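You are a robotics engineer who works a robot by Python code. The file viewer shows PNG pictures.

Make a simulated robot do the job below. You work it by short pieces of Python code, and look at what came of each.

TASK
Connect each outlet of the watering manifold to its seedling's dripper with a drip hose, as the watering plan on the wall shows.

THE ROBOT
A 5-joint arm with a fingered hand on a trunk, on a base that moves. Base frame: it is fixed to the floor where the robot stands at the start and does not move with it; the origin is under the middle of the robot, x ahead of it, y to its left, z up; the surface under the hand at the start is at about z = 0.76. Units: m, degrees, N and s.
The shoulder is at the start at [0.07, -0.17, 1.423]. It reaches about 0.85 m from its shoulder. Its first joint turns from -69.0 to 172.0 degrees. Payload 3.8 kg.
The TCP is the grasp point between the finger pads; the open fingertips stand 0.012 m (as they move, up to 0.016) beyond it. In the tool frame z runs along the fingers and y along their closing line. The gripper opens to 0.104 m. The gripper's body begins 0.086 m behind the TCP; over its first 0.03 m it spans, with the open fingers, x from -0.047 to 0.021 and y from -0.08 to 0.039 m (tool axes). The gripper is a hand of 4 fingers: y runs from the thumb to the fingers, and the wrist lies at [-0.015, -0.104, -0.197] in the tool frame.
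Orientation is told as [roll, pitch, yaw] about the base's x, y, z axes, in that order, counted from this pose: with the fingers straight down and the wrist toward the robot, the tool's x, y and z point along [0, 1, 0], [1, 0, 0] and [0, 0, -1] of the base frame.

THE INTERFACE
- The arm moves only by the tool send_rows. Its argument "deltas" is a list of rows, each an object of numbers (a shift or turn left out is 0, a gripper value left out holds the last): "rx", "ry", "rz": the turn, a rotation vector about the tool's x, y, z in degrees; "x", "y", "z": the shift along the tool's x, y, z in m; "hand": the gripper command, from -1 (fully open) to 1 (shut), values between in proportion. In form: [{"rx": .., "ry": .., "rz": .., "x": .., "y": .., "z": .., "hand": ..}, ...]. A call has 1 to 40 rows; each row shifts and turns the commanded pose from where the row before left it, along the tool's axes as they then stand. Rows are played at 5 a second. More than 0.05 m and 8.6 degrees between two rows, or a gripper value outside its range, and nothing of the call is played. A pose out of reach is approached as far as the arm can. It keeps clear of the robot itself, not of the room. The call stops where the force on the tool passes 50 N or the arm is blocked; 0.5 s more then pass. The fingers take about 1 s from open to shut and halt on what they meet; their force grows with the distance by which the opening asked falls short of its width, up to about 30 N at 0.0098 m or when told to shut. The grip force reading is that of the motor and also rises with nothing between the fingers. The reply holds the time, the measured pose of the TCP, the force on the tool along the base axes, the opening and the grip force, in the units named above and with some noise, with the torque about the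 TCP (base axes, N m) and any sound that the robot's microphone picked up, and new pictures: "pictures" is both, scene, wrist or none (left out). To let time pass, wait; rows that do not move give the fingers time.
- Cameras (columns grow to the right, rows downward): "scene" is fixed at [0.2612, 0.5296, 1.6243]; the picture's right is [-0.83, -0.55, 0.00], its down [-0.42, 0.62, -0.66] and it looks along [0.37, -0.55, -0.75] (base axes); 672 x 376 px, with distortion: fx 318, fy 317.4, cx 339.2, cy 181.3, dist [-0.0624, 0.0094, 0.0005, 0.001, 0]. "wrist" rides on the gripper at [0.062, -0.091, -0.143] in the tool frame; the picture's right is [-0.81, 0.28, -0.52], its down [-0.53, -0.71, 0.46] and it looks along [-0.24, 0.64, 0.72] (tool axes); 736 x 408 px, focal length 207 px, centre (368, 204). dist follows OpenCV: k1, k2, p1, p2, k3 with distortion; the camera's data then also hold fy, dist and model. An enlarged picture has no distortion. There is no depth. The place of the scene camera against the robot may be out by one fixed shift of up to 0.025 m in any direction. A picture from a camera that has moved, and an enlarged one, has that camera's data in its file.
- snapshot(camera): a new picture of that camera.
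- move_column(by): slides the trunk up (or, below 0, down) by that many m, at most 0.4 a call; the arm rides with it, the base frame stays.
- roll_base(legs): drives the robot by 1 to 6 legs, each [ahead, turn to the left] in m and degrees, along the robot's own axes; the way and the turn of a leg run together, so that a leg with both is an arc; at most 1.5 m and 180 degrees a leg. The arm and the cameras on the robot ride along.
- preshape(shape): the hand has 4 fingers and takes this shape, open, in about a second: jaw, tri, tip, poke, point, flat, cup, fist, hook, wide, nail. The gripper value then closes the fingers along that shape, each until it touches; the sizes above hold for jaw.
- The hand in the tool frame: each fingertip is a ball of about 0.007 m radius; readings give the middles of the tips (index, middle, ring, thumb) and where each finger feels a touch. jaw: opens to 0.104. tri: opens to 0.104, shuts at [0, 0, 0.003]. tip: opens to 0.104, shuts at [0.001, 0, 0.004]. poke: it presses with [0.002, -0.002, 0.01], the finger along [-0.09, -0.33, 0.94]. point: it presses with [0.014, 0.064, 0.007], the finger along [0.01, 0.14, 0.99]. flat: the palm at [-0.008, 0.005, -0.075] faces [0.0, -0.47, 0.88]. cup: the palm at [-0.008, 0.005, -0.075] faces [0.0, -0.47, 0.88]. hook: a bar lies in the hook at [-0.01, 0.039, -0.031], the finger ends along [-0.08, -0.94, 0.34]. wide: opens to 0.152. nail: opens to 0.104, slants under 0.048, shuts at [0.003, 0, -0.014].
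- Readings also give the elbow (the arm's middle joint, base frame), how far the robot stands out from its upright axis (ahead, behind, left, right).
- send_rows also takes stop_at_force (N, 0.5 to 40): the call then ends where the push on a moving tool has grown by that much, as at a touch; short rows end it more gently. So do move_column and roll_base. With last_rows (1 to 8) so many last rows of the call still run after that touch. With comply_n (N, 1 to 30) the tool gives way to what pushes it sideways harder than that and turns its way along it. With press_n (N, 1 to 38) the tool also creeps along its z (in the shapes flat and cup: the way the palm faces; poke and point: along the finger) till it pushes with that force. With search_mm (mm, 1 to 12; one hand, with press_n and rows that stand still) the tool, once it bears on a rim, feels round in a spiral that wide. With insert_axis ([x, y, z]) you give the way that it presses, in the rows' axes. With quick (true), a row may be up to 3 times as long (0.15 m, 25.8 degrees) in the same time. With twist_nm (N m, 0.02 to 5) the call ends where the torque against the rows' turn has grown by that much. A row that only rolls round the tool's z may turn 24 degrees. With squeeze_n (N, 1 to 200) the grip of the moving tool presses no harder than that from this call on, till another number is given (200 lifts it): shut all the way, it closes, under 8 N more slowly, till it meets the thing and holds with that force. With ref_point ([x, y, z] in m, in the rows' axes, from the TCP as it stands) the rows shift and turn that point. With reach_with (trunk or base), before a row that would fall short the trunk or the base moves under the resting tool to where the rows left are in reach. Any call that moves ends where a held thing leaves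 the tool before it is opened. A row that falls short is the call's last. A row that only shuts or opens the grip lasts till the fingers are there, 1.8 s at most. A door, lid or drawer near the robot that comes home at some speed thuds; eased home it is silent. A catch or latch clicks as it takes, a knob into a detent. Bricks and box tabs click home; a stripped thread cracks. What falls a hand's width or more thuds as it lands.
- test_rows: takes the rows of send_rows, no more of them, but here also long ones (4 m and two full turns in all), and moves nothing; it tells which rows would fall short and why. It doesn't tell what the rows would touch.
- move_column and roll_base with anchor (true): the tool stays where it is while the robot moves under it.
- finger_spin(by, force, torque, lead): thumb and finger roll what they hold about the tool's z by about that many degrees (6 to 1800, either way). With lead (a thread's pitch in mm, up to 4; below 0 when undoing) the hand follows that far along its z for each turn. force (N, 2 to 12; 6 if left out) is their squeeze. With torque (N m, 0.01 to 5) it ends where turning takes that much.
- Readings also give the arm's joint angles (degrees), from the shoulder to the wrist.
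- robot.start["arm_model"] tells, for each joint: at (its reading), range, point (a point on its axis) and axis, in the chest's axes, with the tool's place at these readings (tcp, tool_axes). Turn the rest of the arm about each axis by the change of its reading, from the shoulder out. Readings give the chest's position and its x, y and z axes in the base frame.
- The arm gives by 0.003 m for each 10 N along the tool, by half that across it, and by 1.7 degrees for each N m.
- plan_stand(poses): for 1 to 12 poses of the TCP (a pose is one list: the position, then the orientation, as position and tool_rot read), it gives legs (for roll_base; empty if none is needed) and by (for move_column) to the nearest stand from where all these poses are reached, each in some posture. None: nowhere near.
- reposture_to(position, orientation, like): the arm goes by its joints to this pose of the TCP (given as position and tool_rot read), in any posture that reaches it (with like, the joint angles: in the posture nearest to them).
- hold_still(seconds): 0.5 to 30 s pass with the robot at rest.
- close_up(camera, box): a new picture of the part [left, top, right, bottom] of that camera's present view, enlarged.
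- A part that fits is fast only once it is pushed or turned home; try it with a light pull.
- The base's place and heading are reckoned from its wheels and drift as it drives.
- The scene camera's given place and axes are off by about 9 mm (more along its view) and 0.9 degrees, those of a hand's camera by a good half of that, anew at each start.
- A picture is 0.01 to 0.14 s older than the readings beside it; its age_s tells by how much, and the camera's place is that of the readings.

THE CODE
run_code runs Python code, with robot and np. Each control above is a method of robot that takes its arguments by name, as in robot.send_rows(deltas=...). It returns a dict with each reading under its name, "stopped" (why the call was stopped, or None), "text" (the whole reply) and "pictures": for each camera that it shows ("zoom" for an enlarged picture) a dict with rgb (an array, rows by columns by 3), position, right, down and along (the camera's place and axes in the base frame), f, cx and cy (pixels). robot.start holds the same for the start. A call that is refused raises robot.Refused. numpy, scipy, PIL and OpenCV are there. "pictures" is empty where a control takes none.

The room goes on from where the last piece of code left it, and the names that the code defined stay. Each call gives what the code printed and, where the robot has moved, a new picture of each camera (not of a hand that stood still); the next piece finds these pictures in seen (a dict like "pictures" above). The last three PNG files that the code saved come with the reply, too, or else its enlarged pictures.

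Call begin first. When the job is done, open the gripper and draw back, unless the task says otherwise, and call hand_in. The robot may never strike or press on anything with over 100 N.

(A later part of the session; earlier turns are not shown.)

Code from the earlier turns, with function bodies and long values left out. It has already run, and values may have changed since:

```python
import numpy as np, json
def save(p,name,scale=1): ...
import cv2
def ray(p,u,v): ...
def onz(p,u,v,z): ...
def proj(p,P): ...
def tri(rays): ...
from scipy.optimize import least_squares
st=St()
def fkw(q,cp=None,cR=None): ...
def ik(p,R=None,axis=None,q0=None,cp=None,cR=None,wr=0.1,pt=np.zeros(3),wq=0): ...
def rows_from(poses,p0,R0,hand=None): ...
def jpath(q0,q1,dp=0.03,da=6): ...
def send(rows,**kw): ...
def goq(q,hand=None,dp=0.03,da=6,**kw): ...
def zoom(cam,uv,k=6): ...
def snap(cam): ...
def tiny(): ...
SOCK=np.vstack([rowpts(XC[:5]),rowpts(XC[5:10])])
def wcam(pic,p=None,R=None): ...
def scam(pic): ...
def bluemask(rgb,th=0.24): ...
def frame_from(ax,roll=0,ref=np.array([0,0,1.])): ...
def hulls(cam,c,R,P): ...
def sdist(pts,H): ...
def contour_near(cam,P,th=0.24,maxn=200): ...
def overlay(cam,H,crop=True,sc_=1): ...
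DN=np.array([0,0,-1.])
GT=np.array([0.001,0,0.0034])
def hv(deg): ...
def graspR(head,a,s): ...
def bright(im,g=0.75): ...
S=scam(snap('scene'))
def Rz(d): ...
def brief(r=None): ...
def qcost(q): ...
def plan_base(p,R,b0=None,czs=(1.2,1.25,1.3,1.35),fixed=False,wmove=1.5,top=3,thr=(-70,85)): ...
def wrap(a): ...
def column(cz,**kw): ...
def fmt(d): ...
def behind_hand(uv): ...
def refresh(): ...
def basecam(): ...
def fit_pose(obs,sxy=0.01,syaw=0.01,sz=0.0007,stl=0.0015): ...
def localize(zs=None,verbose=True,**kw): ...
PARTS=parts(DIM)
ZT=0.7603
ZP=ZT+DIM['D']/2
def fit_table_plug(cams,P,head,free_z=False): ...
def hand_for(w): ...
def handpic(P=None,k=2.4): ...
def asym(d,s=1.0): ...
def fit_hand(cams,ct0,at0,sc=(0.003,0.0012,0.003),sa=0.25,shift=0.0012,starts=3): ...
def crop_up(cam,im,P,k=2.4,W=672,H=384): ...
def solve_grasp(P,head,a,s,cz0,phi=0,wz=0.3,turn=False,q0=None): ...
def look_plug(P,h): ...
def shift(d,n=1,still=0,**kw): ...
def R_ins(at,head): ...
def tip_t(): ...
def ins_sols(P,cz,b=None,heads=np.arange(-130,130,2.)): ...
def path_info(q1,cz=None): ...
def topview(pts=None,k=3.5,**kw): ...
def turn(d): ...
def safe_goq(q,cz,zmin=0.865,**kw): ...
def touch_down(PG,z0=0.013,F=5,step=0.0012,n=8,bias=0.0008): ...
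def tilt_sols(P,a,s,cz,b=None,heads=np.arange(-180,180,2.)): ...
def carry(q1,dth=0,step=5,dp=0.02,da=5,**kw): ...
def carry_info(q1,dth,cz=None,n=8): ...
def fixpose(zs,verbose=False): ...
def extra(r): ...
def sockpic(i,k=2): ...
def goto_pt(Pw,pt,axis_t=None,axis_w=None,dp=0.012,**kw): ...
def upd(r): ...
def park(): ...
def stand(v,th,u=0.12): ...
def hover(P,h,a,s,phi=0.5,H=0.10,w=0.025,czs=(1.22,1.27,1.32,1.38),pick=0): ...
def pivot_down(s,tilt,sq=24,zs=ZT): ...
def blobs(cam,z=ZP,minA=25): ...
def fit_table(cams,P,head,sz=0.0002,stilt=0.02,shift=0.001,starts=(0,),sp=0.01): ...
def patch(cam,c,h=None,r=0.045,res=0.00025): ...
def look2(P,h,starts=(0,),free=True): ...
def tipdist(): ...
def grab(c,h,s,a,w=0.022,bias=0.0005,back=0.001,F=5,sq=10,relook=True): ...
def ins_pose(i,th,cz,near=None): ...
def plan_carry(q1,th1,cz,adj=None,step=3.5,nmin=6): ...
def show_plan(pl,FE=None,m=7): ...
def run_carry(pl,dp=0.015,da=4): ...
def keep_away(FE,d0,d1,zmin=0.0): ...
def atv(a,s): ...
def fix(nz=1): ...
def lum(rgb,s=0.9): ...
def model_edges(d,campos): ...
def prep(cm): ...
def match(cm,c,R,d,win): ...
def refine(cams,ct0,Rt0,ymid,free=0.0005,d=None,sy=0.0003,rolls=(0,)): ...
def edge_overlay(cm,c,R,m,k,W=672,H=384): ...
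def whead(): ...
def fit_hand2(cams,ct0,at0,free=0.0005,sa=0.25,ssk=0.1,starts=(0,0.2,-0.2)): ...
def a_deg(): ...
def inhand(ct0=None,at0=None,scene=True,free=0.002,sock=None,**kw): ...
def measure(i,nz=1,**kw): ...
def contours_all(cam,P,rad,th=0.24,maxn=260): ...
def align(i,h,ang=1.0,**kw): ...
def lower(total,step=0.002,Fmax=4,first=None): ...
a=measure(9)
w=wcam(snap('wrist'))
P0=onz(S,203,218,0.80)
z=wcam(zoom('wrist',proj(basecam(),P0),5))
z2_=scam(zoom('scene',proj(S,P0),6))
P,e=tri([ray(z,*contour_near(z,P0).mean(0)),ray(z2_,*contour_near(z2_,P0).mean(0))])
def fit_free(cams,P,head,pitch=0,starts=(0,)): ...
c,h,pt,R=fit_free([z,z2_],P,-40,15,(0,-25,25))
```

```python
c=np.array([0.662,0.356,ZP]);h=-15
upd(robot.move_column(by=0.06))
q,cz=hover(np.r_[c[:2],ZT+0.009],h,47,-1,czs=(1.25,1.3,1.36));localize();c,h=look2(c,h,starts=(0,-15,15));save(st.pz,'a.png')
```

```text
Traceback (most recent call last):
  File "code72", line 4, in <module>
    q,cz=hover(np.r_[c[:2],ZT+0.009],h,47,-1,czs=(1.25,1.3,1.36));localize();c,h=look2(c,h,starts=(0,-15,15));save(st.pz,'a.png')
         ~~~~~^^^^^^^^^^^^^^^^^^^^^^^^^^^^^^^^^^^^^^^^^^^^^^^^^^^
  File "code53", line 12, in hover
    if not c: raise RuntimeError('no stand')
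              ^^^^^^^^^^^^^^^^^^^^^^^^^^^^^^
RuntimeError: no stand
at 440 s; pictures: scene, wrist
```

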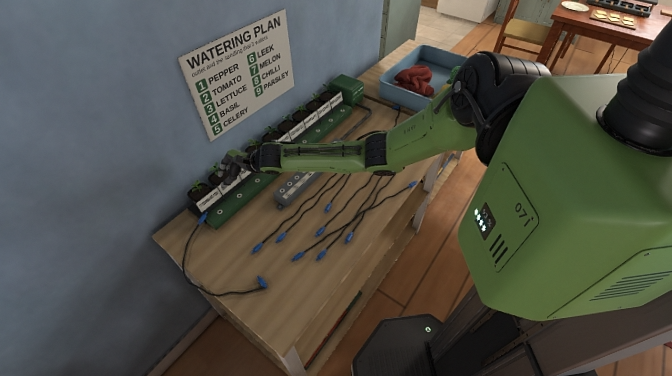

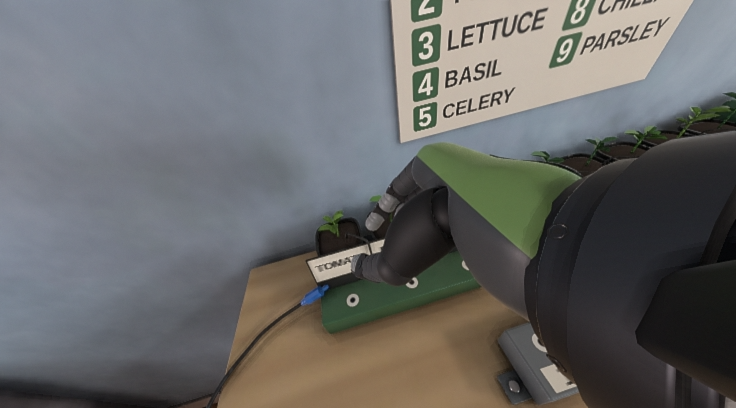

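```python
P=np.r_[c[:2],ZT+0.009]
for th in (20,35,50,65):
    print(th,[(cz,q.round().tolist(),round(h)) for cz in (1.25,1.32,1.38) for q,h in tilt_sols(P,47,-1,cz,np.r_[st.base[:2],th])])
R=graspR(-15,47,-1);print(plan_base(P-R@GT,R,czs=(1.25,1.32,1.38),top=4,thr=(-70,100)))
tiny()
```

```text
20 [(1.32, [2.0, -16.0, 78.0, -24.0, -80.0], -15), (1.38, [6.0, -14.0, 60.0, -10.0, -77.0], -15)]
35 [(1.25, [-5.0, -1.0, 103.0, -41.0, -62.0], -10), (1.32, [-4.0, -1.0, 88.0, -27.0, -62.0], -10), (1.38, [-1.0, -1.0, 71.0, -14.0, -62.0], -10)]
50 [(1.25, [-16.0, 21.0, 109.0, -37.0, -37.0], -3), (1.32, [-14.0, 17.0, 94.0, -24.0, -41.0], -2), (1.38, [-10.0, 14.0, 78.0, -12.0, -45.0], -2)]
65 [(1.25, [-43.0, 60.0, 100.0, 7.0, -11.0], 36), (1.32, [-31.0, 39.0, 92.0, -4.0, -21.0], 18), (1.38, [-24.0, 29.0, 78.0, 1.0, -28.0], 13)]
[(1.83, array([ 0.0508,  0.2581, 38.1864]), 1.38, array([  4.2357,  10.0377,  63.8373, -11.7197, -48.7371])), (1.84, array([ 0.1024,  0.296 , 36.0143]), 1.38, array([ -5.7082,   9.3293,  75.1615, -12.873 , -49.6104])), (1.86, array([ 0.0525,  0.2981, 41.3143]), 1.38, array([ -2.3655,  16.6217,  68.5708, -10.7491, -40.7728])), (1.87, array([ 0.1008,  0.256 , 32.2059]), 1.38, array([  0.4554,   2.054 ,  69.8858, -13.3698, -58.25  ]))]
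at 440 s; pictures: t.png
```

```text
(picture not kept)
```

```python
def hover2(P,h,a,s,th,cz0,phi=0.5,H=0.10,w=0.025,wz=0.3):
    P=np.r_[P[:2],ZT+0.009]
    if abs(th-st.base[2])>1: turn(th-st.base[2])
    c=tilt_sols(P,a,s,cz0);q0=min(c,key=lambda o:abs(wrap(o[1]-h)))[0] if c else None
    q,cz,e=solve_grasp(P,h,a,s,cz0,phi=phi,q0=q0,wz=wz);print('hover',st.base.round(3),q.round(1),round(cz,3),fmt(e))
    safe_goq(q,min(1.485,cz+H),hand=hand_for(w));refresh();return q,cz
q,cz=hover2(c,-15,47,-1,27,1.35);localize();c,h=look2(c,h,starts=(0,-15,15));save(st.pz,'a.png')
```

```text
hover [ 0.127  0.207 27.055] [  1.2  -8.5  75.1 -20.4 -70.7] 1.35 {'pos': 0.0, 'phi': 0.3835, 'skew': -1.5964, 'a': 46.3013, 'turn': -0.0}
loc rings [9, 10] d(mm) [ 0.   0.5 -0.2] deg [0.01 0.01 0.  ] res 0.10 Twb [ 0.0013  0.006  -1.2949]
plug [0.6605 0.3588 0.7672] head -14.0 pitch -0.6 inl 0.91
at 450 s; pictures: scene, wrist, a.png
```

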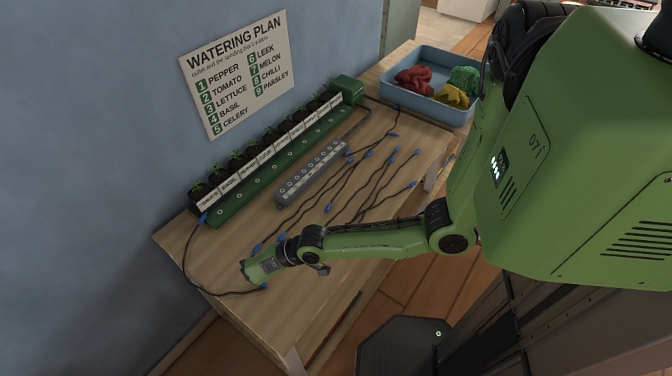

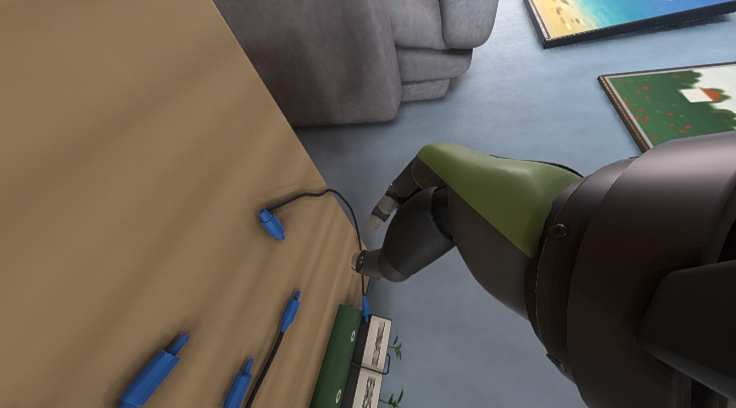

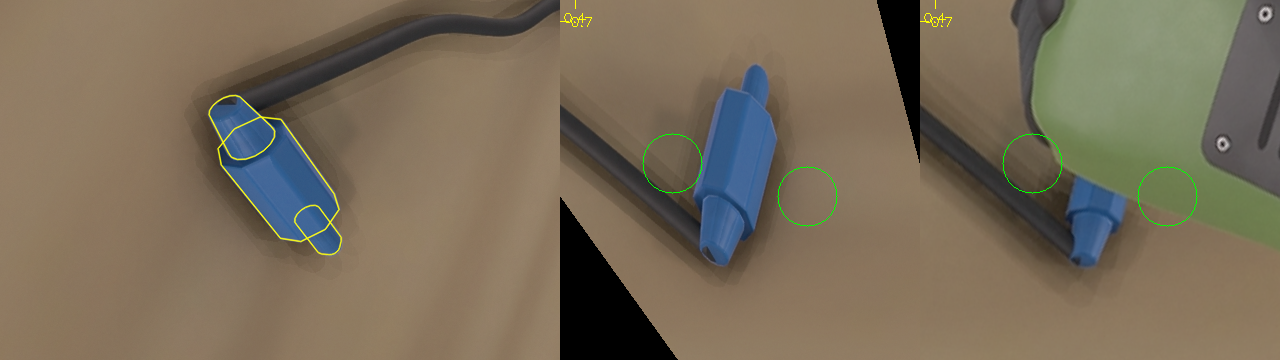

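```python
st.s=-1
a=grab(c,h,-1,46,w=0.021,bias=-0.0005,back=0.003,sq=20)
upd(robot.hold_still(seconds=3));print(tipdist(),st.r['gripper_force'])
upd(robot.move_column(by=0.04));refresh();b=inhand()
save(np.vstack([a,b]),'a.png')
```

```text
relook [-1.3  0.3 -0.4] 0.3 inl 0.87
down [0.1 0.3 7.2] [-1.6 -0.   6.2] [[0.0032, 0.0175, 0.0118], None, None, [0.0033, -0.0203, 0.0121]]
closed 0.0014 20.0 dist 20.9 [-1.2  1.3  6.9]
dist 21.3 [[0.0006, 0.0069, 0.0052], None, None, [0.0001, -0.0061, 0.0036]]
inhand ct [-1.6  0.2  5.6] a 38.1 skew 0.1 sh [-0.1 -0.7  0. ] inl 0.51 out 0.00 [399, 32] dist 21.3 g 8.8
21.3 8.9
inhand ct [-1.6  0.2  5.3] a 37.7 skew 0.9 sh [-0.4 -1.3  0. ] inl 0.47 out 0.01 [392, 54] dist 21.3 g 9.1
at 467 s; pictures: scene, wrist, a.png
```

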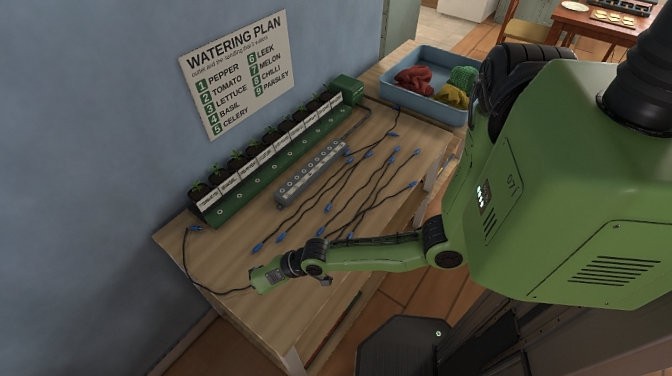

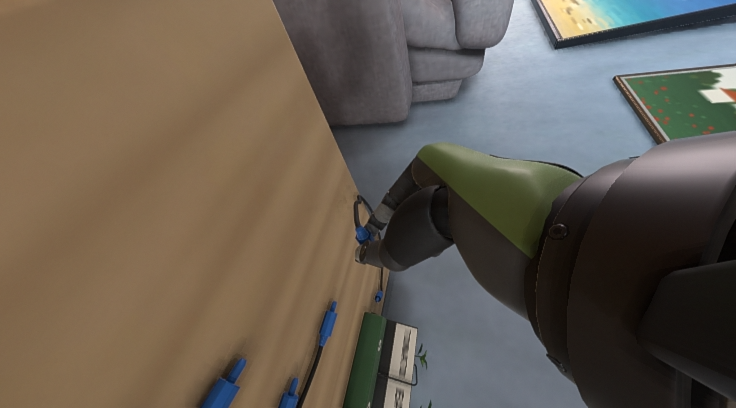

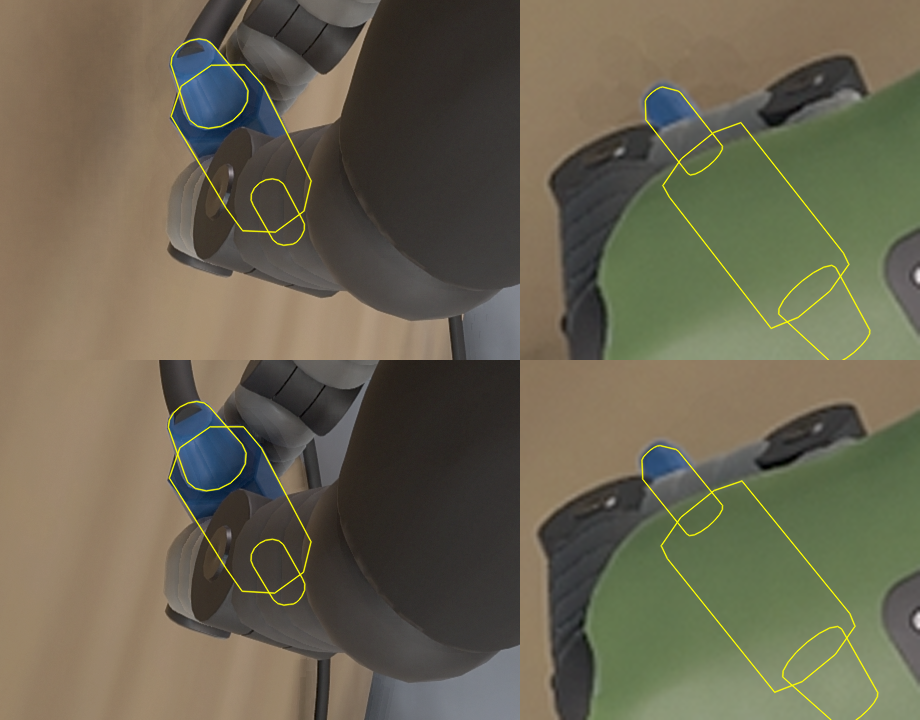

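```python
def put_down(w=0.022):
    g=st.p+st.R@GT
    if g[2]-ZT>0.03: column(st.cp[2]-(g[2]-ZT-0.026))
    send([{'hand':1.0},{}],squeeze_n=6)
    r=column(st.cp[2]-0.03,stop_at_force=2);print('put h %.1f'%(((st.p+st.R@GT)[2]-ZT)*1e3))
    send([{'hand':hand_for(w)},{},{}])
put_down();refresh();print(st.F,st.r.get('touch'))
for k in range(3):
    if st.F[2]>0.8: break
    upd(robot.move_column(by=-0.0007));refresh();print(st.F.round(1),((st.p+st.R@GT)[2]-ZT)*1e3)
r=send([{'hand':1.0},{},{}],squeeze_n=10);print('closed',r['gripper_force'],tipdist(),st.F.round(1))
for dz in (0.002,0.003,0.01):
    r=upd(robot.move_column(by=dz));print(dz,r['gripper_force'],tipdist(),st.tips[[0,3]].tolist(),r.get('touch'))
refresh();a=inhand(at0=atv(46,-1));save(a,'a.png')
```

```text
put h 8.3
[-0.2795  0.0263  0.17  ] None
[-0.4  0.3  0.6] 6.9219014251260536
[-0.2 -0.5  0.8] 7.121957683729918
[0.3 0.3 2.6] 6.521957683729984
closed 10.0 22.8 [0.2 0.7 2.5]
0.002 4.7 23.8 [[0.0008, 0.013, 0.0029], [0.0002, -0.0108, 0.0012]] [[0.001, 0.0093, 0.0041], None, None, [0.0006, -0.0044, 0.0025]]
0.003 4.4 24.800000000000004 [[0.0016, 0.014, 0.0034], [0.0002, -0.0108, 0.0012]] [[0.0016, 0.0078, 0.0028], None, None, [0.0011, -0.0054, 0.0023]]
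0.01 4.8 24.800000000000004 [[0.0016, 0.014, 0.0034], [0.0002, -0.0108, 0.0012]] [[0.0014, 0.0081, 0.0034], None, None, [0.0011, -0.0052, 0.0023]]
inhand ct [2.6 2.1 3.9] a 45.9 skew -1.1 sh [0. 0. 0.] inl 0.58 out 0.00 [439, 0] dist 24.8 g 4.4
at 481 s; pictures: scene, wrist, a.png
```

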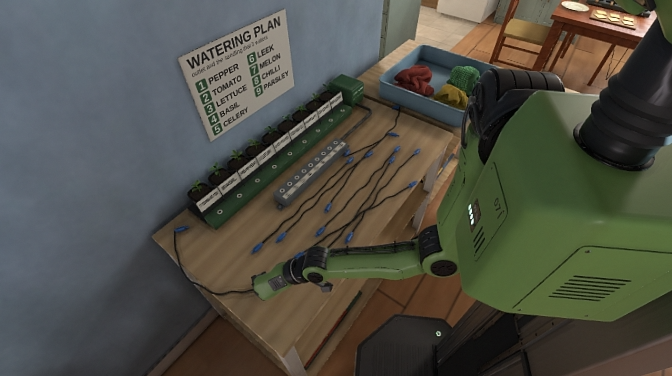

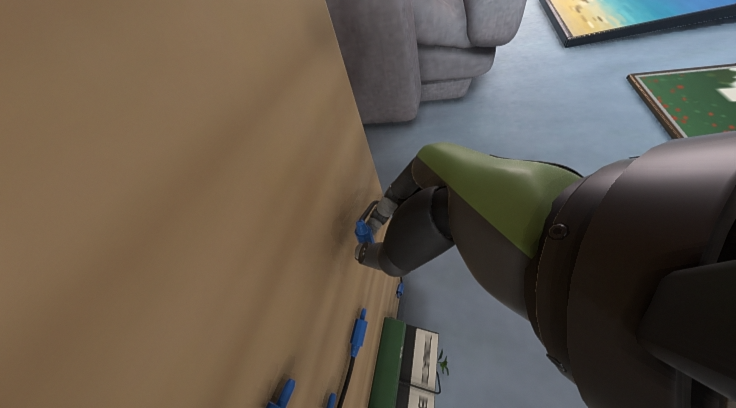

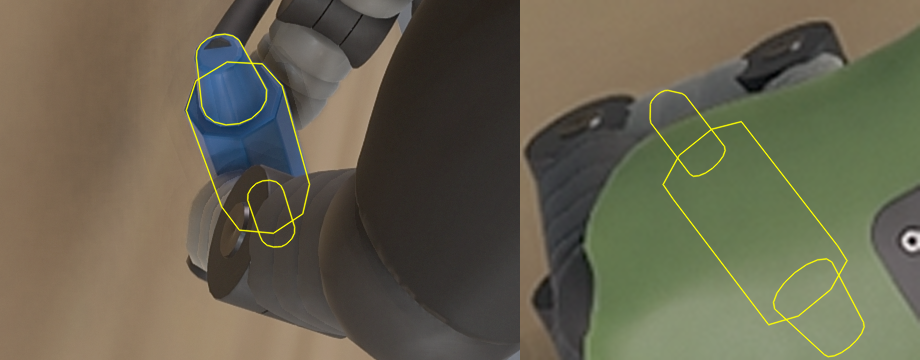

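```python
put_down();refresh();print(st.F,st.r.get('touch'))
shift(-0.004*hv(-13)+[0,0,0.0003]);refresh();print(st.F,st.r.get('touch'),((st.p+st.R@GT)[2]-ZT)*1e3)
r=send([{'hand':1.0},{},{}],squeeze_n=10);print('closed',r['gripper_force'],tipdist(),st.F.round(1),r.get('touch'))
r=upd(robot.hold_still(seconds=2));print('wait',r['gripper_force'],tipdist())
r=send([{'hand':1.0},{},{}],squeeze_n=16);print('closed',r['gripper_force'],tipdist(),st.F.round(1))
for dz in (0.002,0.003,0.01):
    r=upd(robot.move_column(by=dz));print(dz,r['gripper_force'],tipdist(),st.tips[[0,3]].tolist(),r.get('touch'))
refresh();a=inhand(at0=atv(46,-1));save(a,'a.png')
```

```text
put h 7.7
[-0.0796  0.4619  0.89  ] [[0.0032, 0.0194, 0.0129], None, None, None]
[ 0.1795 -0.0241  0.47  ] None 7.215845354327732
closed 9.9 22.5 [-0.1  0.4  0.2] [[0.0014, 0.0064, 0.0043], None, None, [-0.001, -0.007, 0.0033]]
wait 10.2 22.5
closed 15.4 22.1 [0.7 0.5 2. ]
0.002 16.4 21.0 [[0.0041, 0.0105, 0.0035], [-0.0032, -0.0105, 0.0017]] [[0.0026, 0.0057, 0.004], None, None, [-0.0013, -0.0065, 0.0035]]
0.003 16.3 21.0 [[0.0041, 0.0105, 0.0035], [-0.0032, -0.0105, 0.0017]] [[0.0033, 0.0063, 0.0042], None, None, [-0.001, -0.0064, 0.003]]
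0.01 16.1 21.0 [[0.0041, 0.0105, 0.0035], [-0.0032, -0.0105, 0.0017]] [[0.0028, 0.0065, 0.0033], None, None, [-0.0009, -0.0069, 0.0029]]
inhand ct [2.4 0.4 4.6] a 48.0 skew 7.3 sh [0. 0. 0.] inl 0.39 out 0.00 [491, 0] dist 21.0 g 16.2
at 493 s; pictures: scene, wrist, a.png
```

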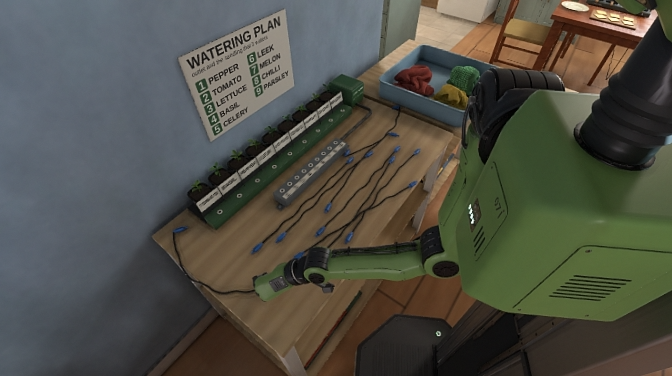

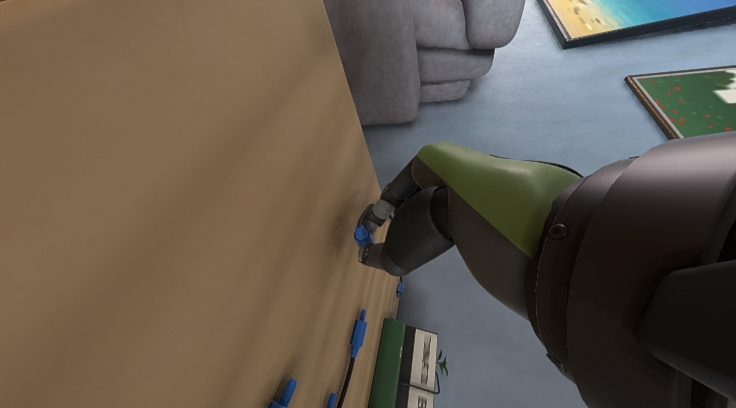

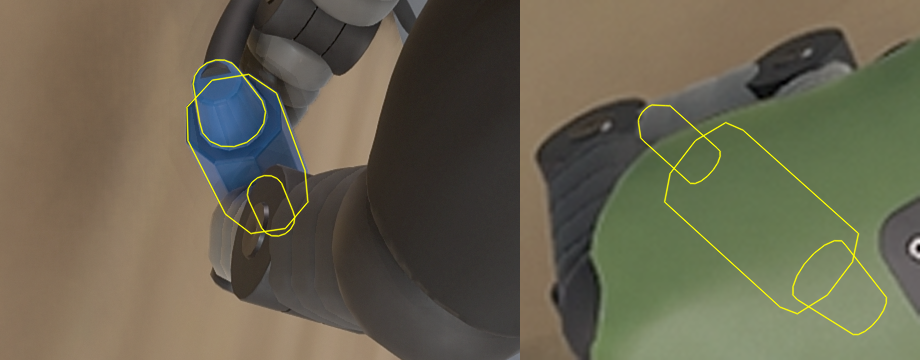

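```python
r=send([{'hand':1.0},{},{}],squeeze_n=9);print(r['gripper_force'],st.tips[[0,3]].tolist())
def shear(): return ((st.tips[0]-st.tips[3])*1e3).round(1).tolist()
upd(robot.move_column(by=0.03));refresh()
PA=np.array([0.575,0.29,ZT+0.009]);PB=np.array([0.515,0.0,ZT+0.009])
for P in (PA,PB):
    for th in (27,10,-10): print(P,th,[(cz,q.round().tolist(),round(h)) for cz in (1.35,) for q,h in tilt_sols(P,46,-1,cz,np.r_[st.base[:2],th])])
q,h=tilt_sols(PB,46,-1,1.35,np.r_[st.base[:2],-5])[0]
pl=plan_carry(q,-5,st.cp[2],lambda p,t:np.r_[p[:2],max(p[2],0.815)],step=6);show_plan(pl)
run_carry(pl);refresh();print(shear());a=inhand();save(a,'a.png')
save(topview(pts=[(0.6,0.3,.76),(0.85,0.35,.76),(0.55,0.05,0.76)],k=3,x0=0.45,x1=1.05,y0=-0.2,y1=0.6,res=0.001),'b.png')
```

```text
10.0 [[0.001, 0.0103, 0.0047], [-0.0032, -0.0116, 0.0032]]
[0.575  0.29   0.7693] 27 [(1.35, [-17.0, -9.0, 92.0, -19.0, -70.0], -16)]
[0.575  0.29   0.7693] 10 []
[0.575  0.29   0.7693] -10 []
[0.515  0.     0.7693] 27 [(1.35, [-45.0, 33.0, 94.0, 10.0, -32.0], -10)]
[0.515  0.     0.7693] 10 [(1.35, [-31.0, 14.0, 99.0, -12.0, -46.0], -37)]
[0.515  0.     0.7693] -10 [(1.35, [-20.0, -8.0, 94.0, -19.0, -69.0], -54)]
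path [[0.65, 0.36, 0.82], [0.65, 0.29, 0.81], [0.63, 0.22, 0.81], [0.61, 0.16, 0.81], [0.59, 0.1, 0.81], [0.55, 0.05, 0.81], [0.51, 0.0, 0.82]] low 0.807 maxx 0.659 
[4.4, 22.3, 1.2]
inhand ct [ 1.8 -1.   2.2] a 45.2 skew 6.5 sh [0. 0. 0.] inl 0.31 out 0.00 [452, 0] dist 22.3 g 9.4
at 508 s; pictures: scene, wrist, a.png, b.png
```

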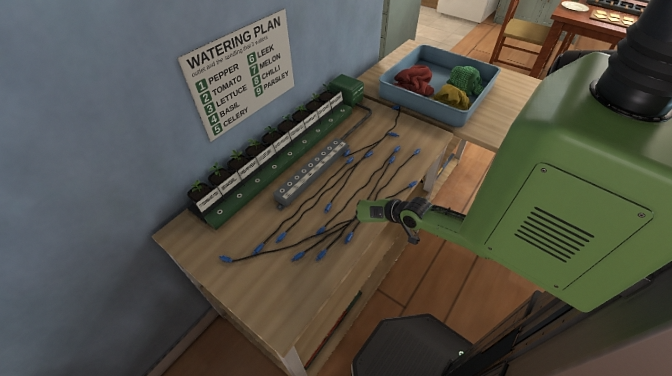

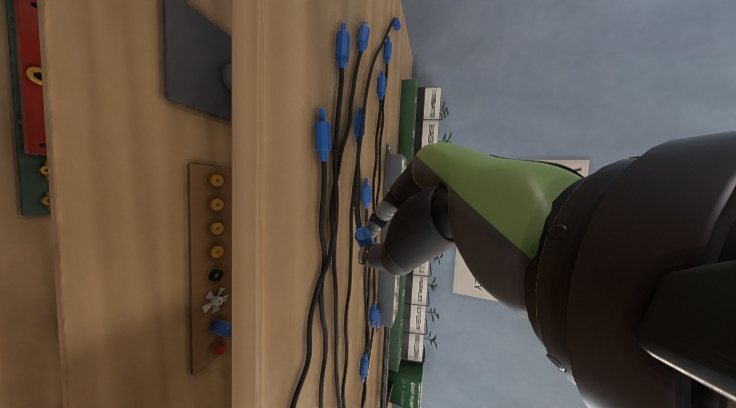

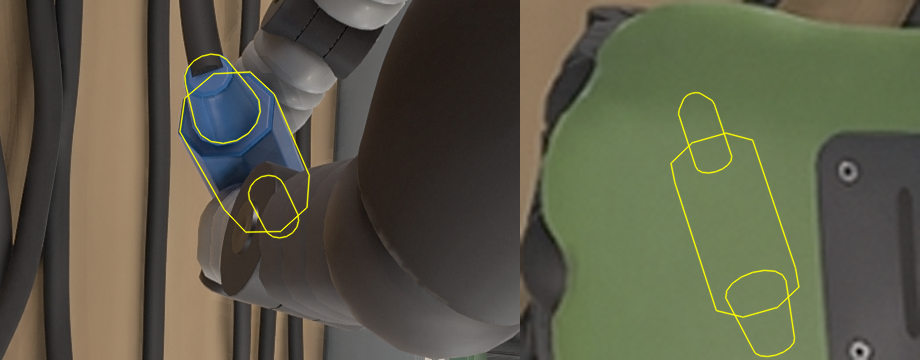

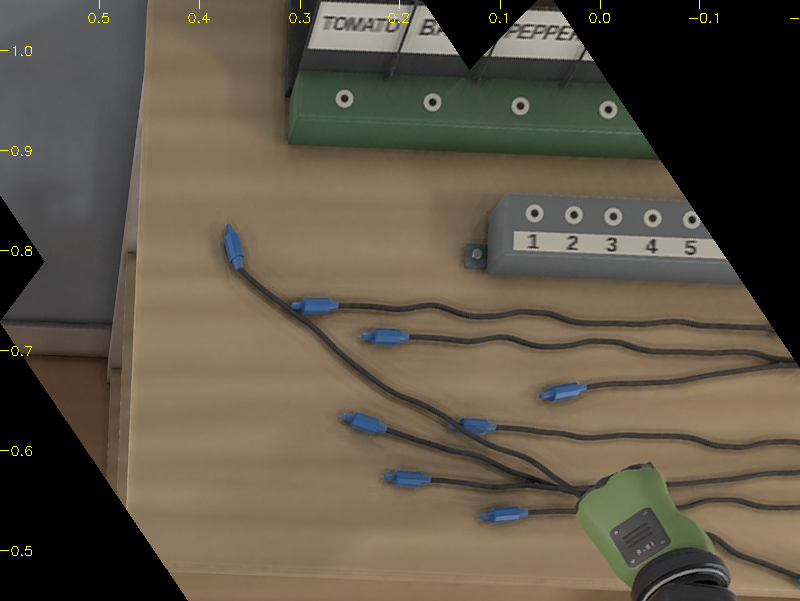

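```python
def plan_pts(pts,th1=None,cz=None,seg=0.045,qpref=None,wq=0.03,axis=None):
    cz=st.cp[2] if cz is None else cz;th0=st.base[2];th1=th0 if th1 is None else th1;cp=np.r_[st.cp[:2],cz]
    p0=fkw(st.q,cp)[0];P=np.vstack([p0,pts]);L=np.r_[0,np.cumsum(np.linalg.norm(np.diff(P,axis=0),axis=1))]
    n=max(2,int(np.ceil(L[-1]/seg)),int(np.ceil(abs(th1-th0)/5)));out=[];q=st.q.copy()
    for k in range(n+1):
        t=k/n;p=np.array([np.interp(t*L[-1],L,P[:,j]) for j in range(3)]);cR=Rz((th1-th0)*t)@st.cR
        qr=q.copy()
        if qpref is not None: qr[3:]=st.q[3:]+(np.array(qpref)-st.q[3:])*t
        def f(x): return np.r_[fkw(x,cp,cR)[0]-p,np.radians(x-qr)*[.002,.002,.002,wq,wq]]
        if k: q=least_squares(f,np.clip(q,[-60,-13,15,-100,-160],[120,75,130,100,160]),bounds=([-61,-14,14,-101,-161],[121,76,131,101,161]),x_scale=30).x
        pp,R=fkw(q,cp,cR);out.append((q.copy(),th0+(th1-th0)*t,pp,R))
        if np.linalg.norm(pp-p)>0.01: print('short',k,p,pp)
    return out
column(1.42)
pl=plan_pts([(0.62,0.15,1.03),(0.68,0.30,1.19),(0.60,0.37,1.32)],th1=42,qpref=(10,-65));show_plan(pl);print(pl[-1][0],pl[-1][3]@st.at)
run_carry(pl,dp=0.02);upd(robot.hold_still(seconds=4));print(shear());brief()
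zz=scam(zoom('scene',proj(S,np.array([0.6,0.37,1.0])),1.8));save(bright(zz['rgb']),'a.png',1.3)
```

```text
path [[0.53, 0.01, 0.84], [0.56, 0.06, 0.9], [0.61, 0.13, 1.0], [0.64, 0.21, 1.09], [0.67, 0.27, 1.16], [0.66, 0.32, 1.22], [0.6, 0.37, 1.32]] low 0.831 maxx 0.691 
[-13.1338  -0.6247 131.      16.9788 -65.6882] [ 0.4712 -0.3852  0.7934]
[3.6, 22.1, 1.0]
t 539.6 p [0.6005 0.3704 1.3201] q [-13.4  -0.6 131.1  17.2 -65.5] F [ 0.1 -0.1 -0.3] w 0.0064 g 8.8 base [ 0.128  0.206 42.08 ] cz 1.417 stop None
at 540 s; pictures: scene, wrist, a.png
```

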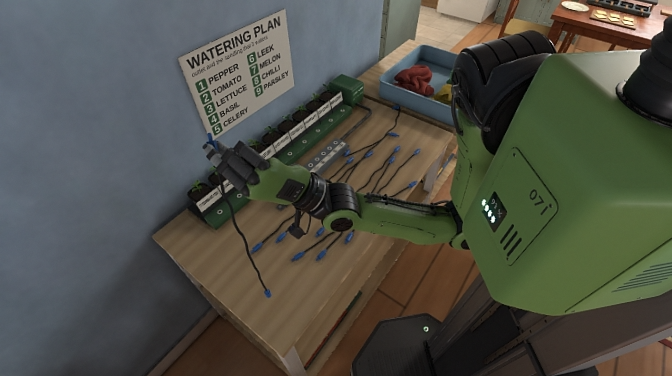

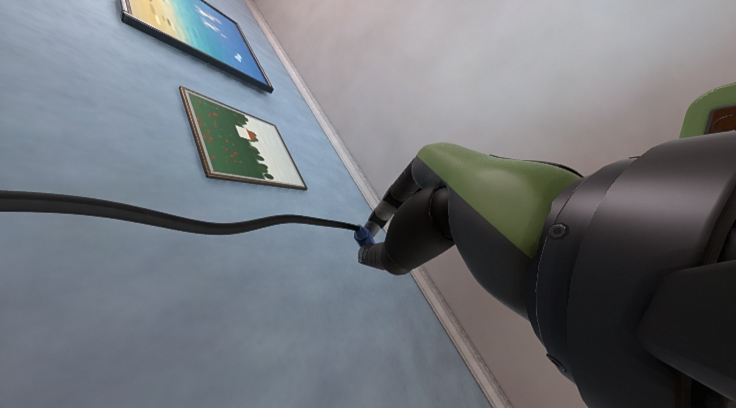

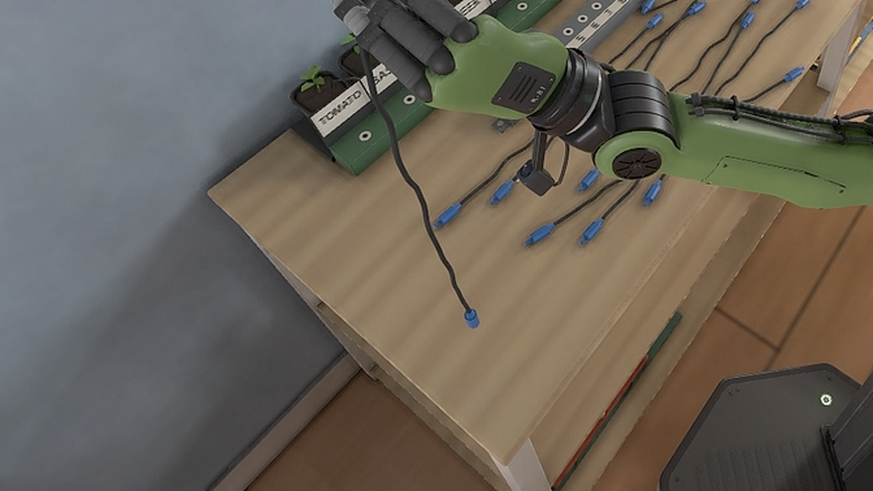

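```python
pl=plan_pts([(0.585,0.385,1.29)]);run_carry(pl);upd(robot.hold_still(seconds=2))
PV=np.array([0.636,-0.075,ZT+0.009]);q,h=tilt_sols(PV,45,-1,1.35,np.r_[st.base[:2],-3])[0];print(q,h)
pl=plan_pts([(0.587,0.365,1.255),(0.595,0.25,1.16),(0.61,0.11,1.04),(0.625,-0.02,0.91),(0.636,-0.075,0.835)],th1=-3,qpref=q[3:]);show_plan(pl)
run_carry(pl,dp=0.02);goq(q,dp=0.015,da=4);refresh();print(shear());brief();localize()
a=inhand();save(a,'a.png')
save(topview(pts=[(0.6,0.3,.76),(0.85,0.35,.76),(0.55,0.05,0.76)],k=3,x0=0.45,x1=1.05,y0=-0.2,y1=0.6,res=0.001),'b.png')
```

```text
[ -2.022    6.7113  79.5615 -22.1767 -50.8245] -54.199392941054306
path [[0.6, 0.37, 1.31], [0.6, 0.33, 1.23], [0.6, 0.24, 1.15], [0.61, 0.14, 1.06], [0.61, 0.07, 1.0], [0.62, 0.01, 0.94], [0.64, -0.07, 0.84]] low 0.826 maxx 0.659 
[3.6, 22.1, 1.0]
t 571.0 p [ 0.6346 -0.0728  0.8382] q [ -1.9   6.7  79.4 -22.5 -50.9] F [0.  0.2 0. ] w 0.0064 g 9.3 base [ 0.126  0.207 -2.934] cz 1.417 stop None
loc rings [0, 1, 2, 3, 8, 10, 11, 12] d(mm) [-0.3 -1.1 -0.1] deg [0.   0.02 0.08] res 0.17 Twb [ 0.0009  0.0041 -1.2197]
inhand ct [ 2.1 -0.4  3.7] a 37.2 skew 7.0 sh [0. 0. 0.] inl 0.57 out 0.00 [459, 0] dist 22.1 g 9.3
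at 571 s; pictures: scene, wrist, a.png, b.png
```

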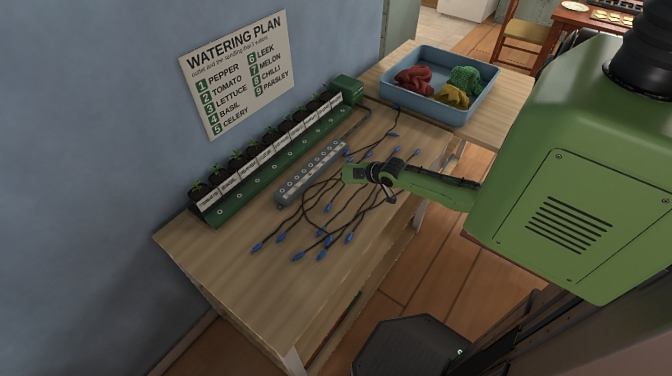

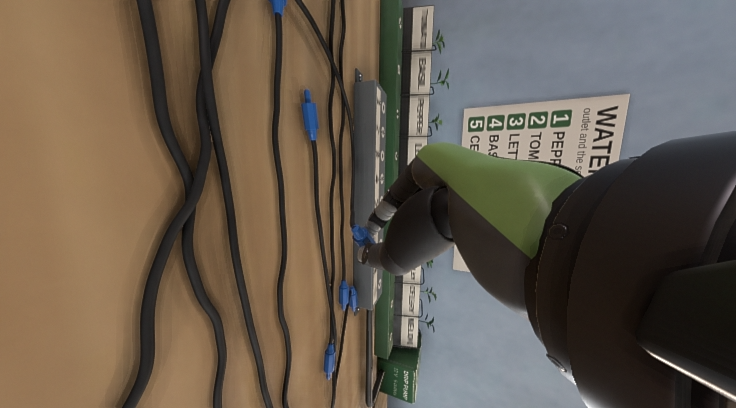

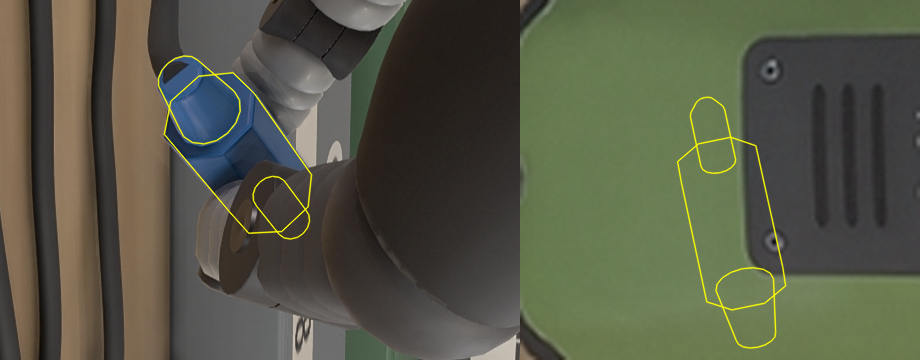

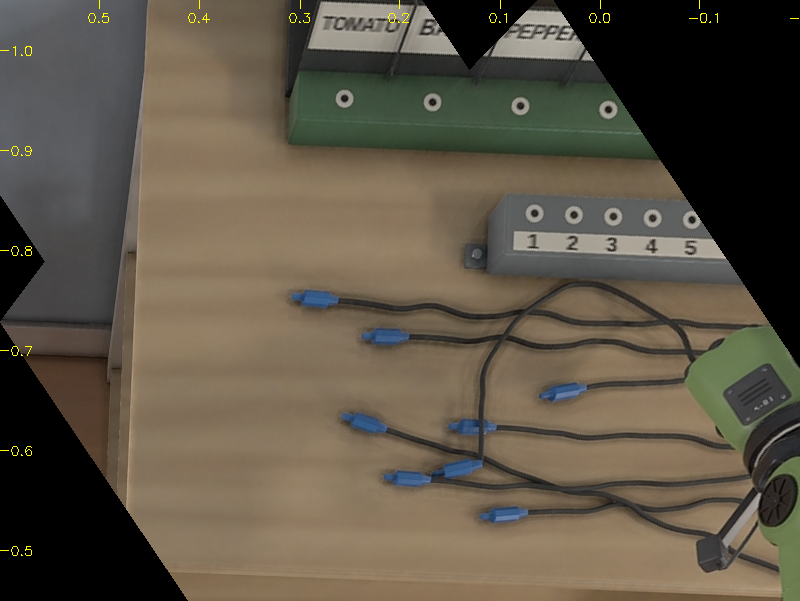

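```python
def set_force(F):
    r=send([{'hand':1.0},{},{}],squeeze_n=F)
    if r['gripper_force']<0.65*F: r=send([{'hand':1.0},{},{}],squeeze_n=min(60,F/0.45))
    print('force',r['gripper_force'],'shear',shear());return r
put_down(0.021);upd(robot.move_column(by=0.03));refresh()
c0=st.p+st.R@GT;c,h=look2(c0,-54,starts=(0,-20,20));save(st.pz,'a.png')
```

```text
put h 9.5
Traceback (most recent call last):
  File "code81", line 7, in <module>
    c0=st.p+st.R@GT;c,h=look2(c0,-54,starts=(0,-20,20));save(st.pz,'a.png')
                        ~~~~~^^^^^^^^^^^^^^^^^^^^^^^^^^
  File "code58", line 26, in look2
    c,h,R,inl=fit_table([z,z2_],P,h,sz=0.001 if free else 0.0002,stilt=0.1 if free else 0.02,starts=starts)
              ~~~~~~~~~^^^^^^^^^^^^^^^^^^^^^^^^^^^^^^^^^^^^^^^^^^^^^^^^^^^^^^^^^^^^^^^^^^^^^^^^^^^^^^^^^^^^
  File "code58", line 14, in fit_table
    s=least_squares(f,[P[0],P[1],np.radians(head+d),0,0,0,0,0],x_scale=[1e-3,1e-3,.05,1e-3,.05,.05,1e-3,1e-3],max_nfev=40)
  File "code58", line 11, in f
    return np.r_[np.concatenate(e),(x[:2]-P[:2])/sp,x[3]/sz,x[4]/stilt,x[5]/0.1,x[6:8]/shift]
                 ~~~~~~~~~~~~~~^^^
ValueError: need at least one array to concatenate
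at 578 s; pictures: scene, wrist, 877_zoom.png, 878_zoom.png
```

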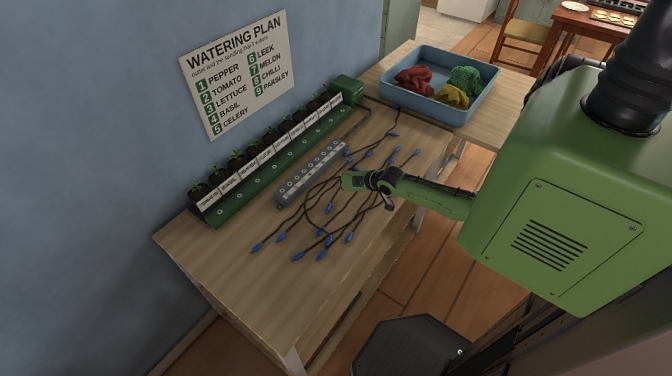

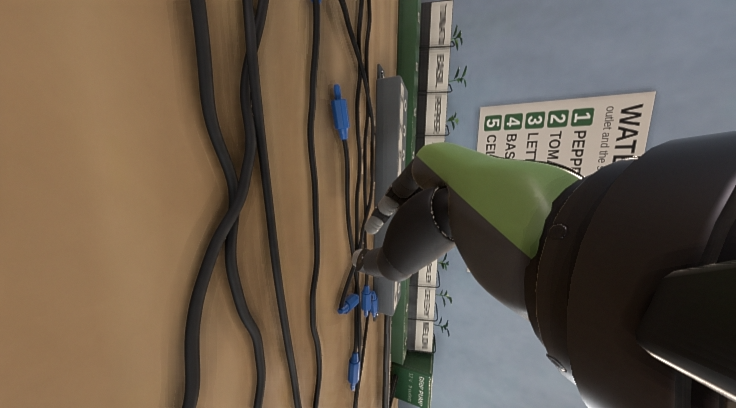

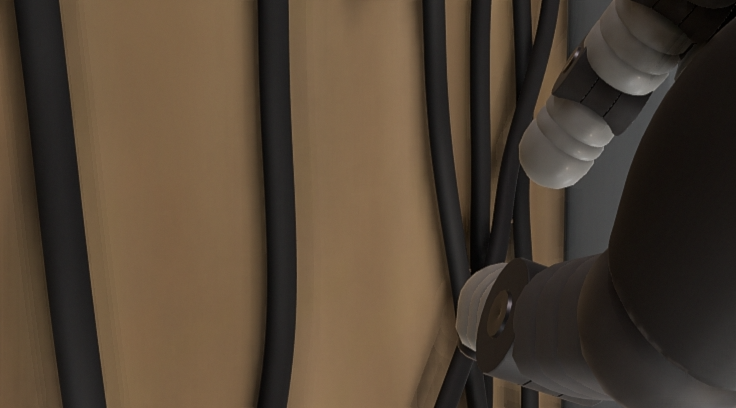

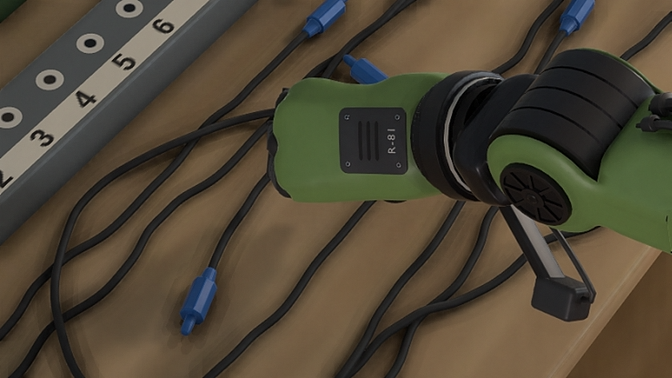

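```python
upd(robot.move_column(by=0.09));park();turn(25-st.base[2]);refresh()
save(topview(y0=-0.7,res=0.001),'a.png')
```

```text
at 585 s; pictures: scene, wrist, a.png
```

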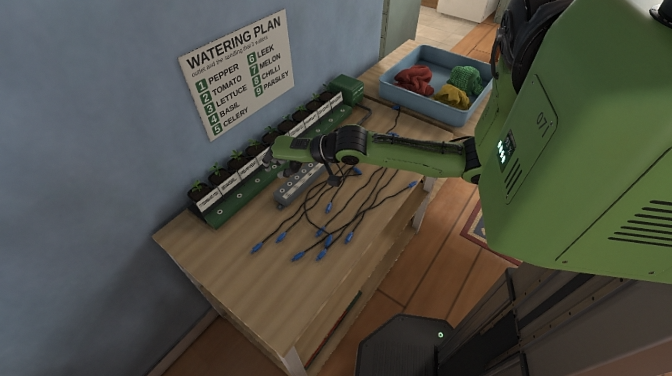

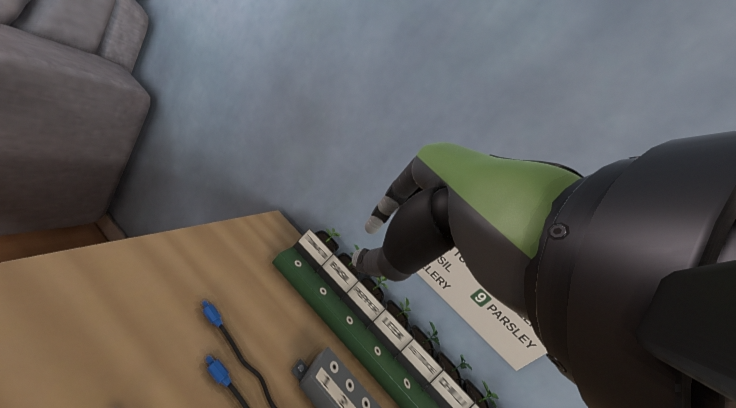

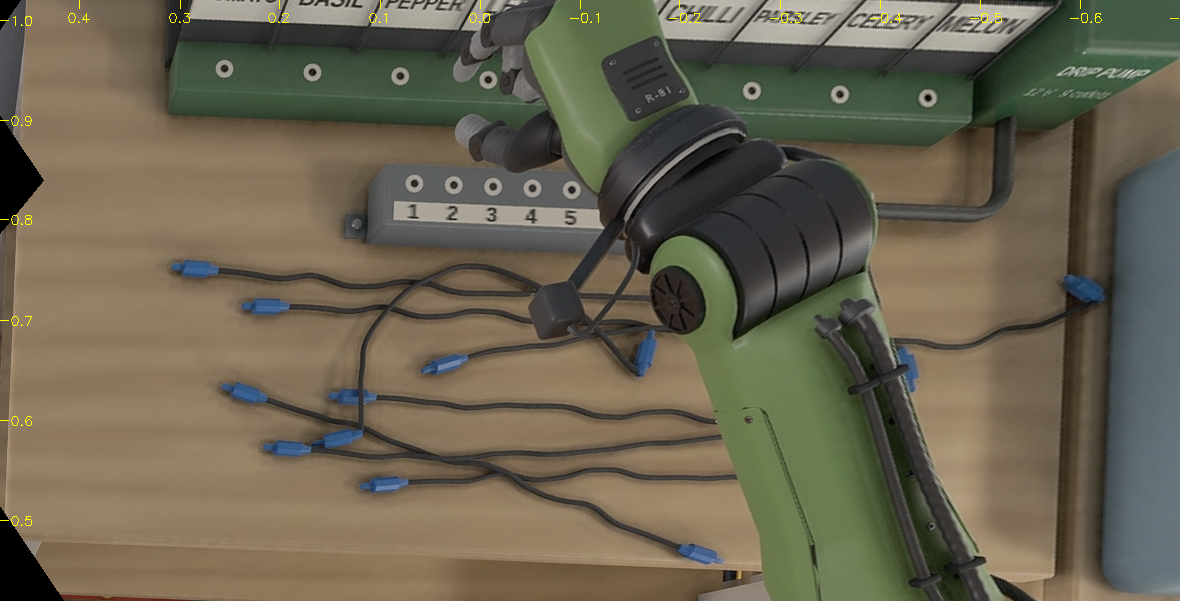

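```python
def best_turn(P,h,a,s,czs=(1.24,1.3,1.36),ths=None,b=None,top=1):
    P=np.r_[P[:2],ZT+0.009];b=st.base if b is None else b;out=[]
    for th in (np.arange(-50,112,3.) if ths is None else ths):
        for cz in czs:
            for q,hh in tilt_sols(P,a,s,cz,np.r_[b[:2],th],heads=np.arange(h-16,h+17,2.)):
                if q[1]<-12 or q[0]<-50 or q[2]>122 or q[2]<25 or abs(q[3])>85: continue
                out.append((round(float(qcost(q)+(wrap(hh-h)/3)**2+abs(th-b[2])/80),2),th,cz,round(hh),q.round()))
    out.sort(key=lambda o:o[0]);return out[:top]
def hover3(P,h,a,s,H=0.10,**kw):
    o=best_turn(P,h,a,s,**kw)
    if not o: raise RuntimeError('no stand')
    print(o[0]);st.s=s;return hover2(P,h,a,s,o[0][1],o[0][2],H=H)
c=np.array([0.667,-0.167,ZP]);h=-15
q,cz=hover3(c,h,42,-1);localize();c,h=look2(c,h,starts=(0,-15,15));save(st.pz,'a.png')
```

```text
(3.58, np.float64(28.0), 1.3, -18, array([-38.,  58.,  69.,  24.,   0.]))
hover [ 0.126  0.204 28.062] [-38.5  58.9  68.9  25.1  -1.1] 1.294 {'pos': 0.0, 'phi': 0.4985, 'skew': 0.4956, 'a': 42.7958, 'turn': 0.0}
loc rings [0, 1, 2, 3, 4, 7, 8, 10, 11, 15, 16] d(mm) [2.  1.5 0.8] deg [-0.02 -0.04  0.11] res 0.15 Twb [ 0.0026  0.0043 -1.1083]
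plug [ 0.6656 -0.1637  0.7665] head -15.1 pitch 0.4 inl 0.81
at 592 s; pictures: scene, wrist, a.png
```

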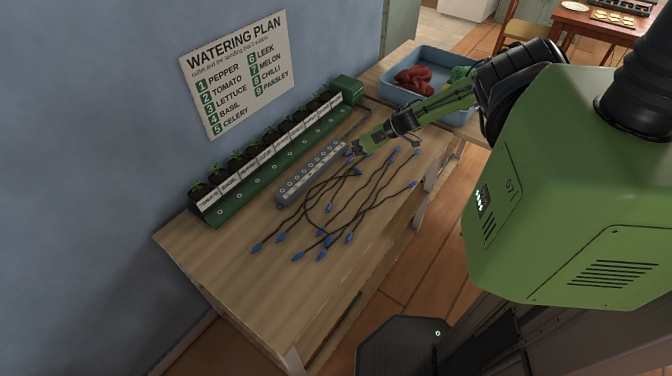

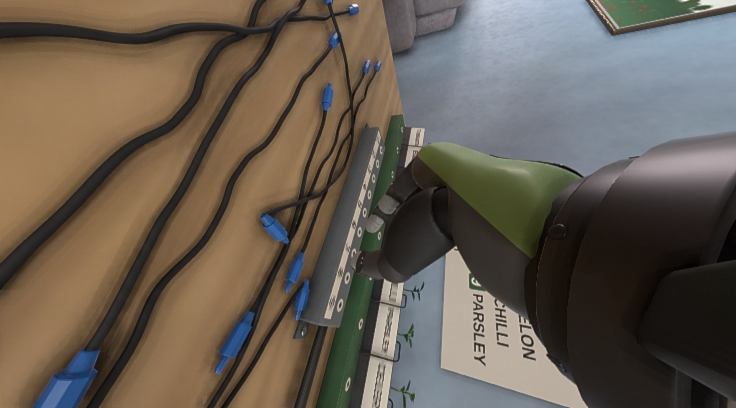

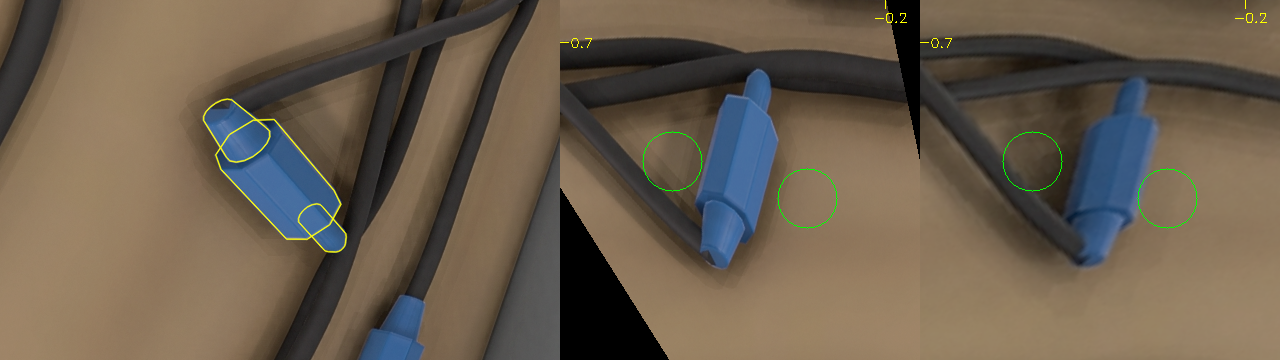

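```python
def grab(c,h,s,a,w=0.021,bias=0.0,back=0.003,F=2,sq=10,force=11,relook=True):
    st.s=s;send([{'hand':hand_for(w)},{},{}])
    def tgt(c,h): return np.array([c[0],c[1],0])-back*hv(h)+(bias-st.tips[[0,3],1].mean()-0.0005)*st.R[:,1]*[1,1,0]
    g=st.p+st.R@GT;shift(np.r_[(tgt(c,h)-g)[:2],0]);column(st.cp[2]-(g[2]-ZT-0.045));refresh()
    if relook:
        try:
            z=wcam(zoom('wrist',proj(basecam(),c),6));c2,h2,R,inl=fit_table([z],c,h,sz=0.0003,sp=0.003)
            print('relook',((c2-c)*1e3).round(1),'%.1f inl %.2f'%(h2-h,inl))
            if inl>0.5 and np.linalg.norm(c2-c)<0.005 and abs(h2-h)<8: c=c2
        except ValueError: print('relook: not seen')
    g=st.p+st.R@GT;d=(tgt(c,h)-g)[:2]
    if np.linalg.norm(d)>0.001: shift(np.r_[d,0])
    column(st.cp[2]-(g[2]-ZT-0.022));r=column(st.cp[2]-0.02,stop_at_force=1.5)
    for k in range(8):
        upd(robot.move_column(by=-0.0009));refresh();g=st.p+st.R@GT
        if st.F[2]>F: break
    st.hdown=(g[2]-ZT)*1e3
    print('down',((g-tgt(c,h)-[0,0,ZT])*1e3).round(1),st.F.round(1),st.r.get('touch'))
    r=send([{'hand':1.0},{},{}],squeeze_n=sq);print('closed',r['gripper_force'],shear(),st.F.round(1))
    upd(robot.move_column(by=0.014));set_force(force);refresh()
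    return inhand(np.array([0,0,0.004])+atv(a,s)*back,atv(a,s))
a=grab(c,h,-1,43,bias=-0.0008);save(a,'a.png')
```

```text
relook [ 0.5 -1.1  0.6] -0.2 inl 0.72
down [-1.   0.9  7.8] [0.3 0.  3.6] [[0.003, 0.0173, 0.0122], None, None, [0.0023, -0.0174, 0.0105]]
closed 10.0 [1.4, 24.3, 1.4] [-0.4  1.2  4.8]
force 11.1 shear [0.5, 24.1, 2.2]
inhand ct [-4.  -1.2 12.7] a 21.2 skew -48.0 sh [ 9.1  7.4 -0. ] inl 0.08 out 0.58 [313, 34] dist 24.1 g 10.9
at 604 s; pictures: scene, wrist, a.png
```

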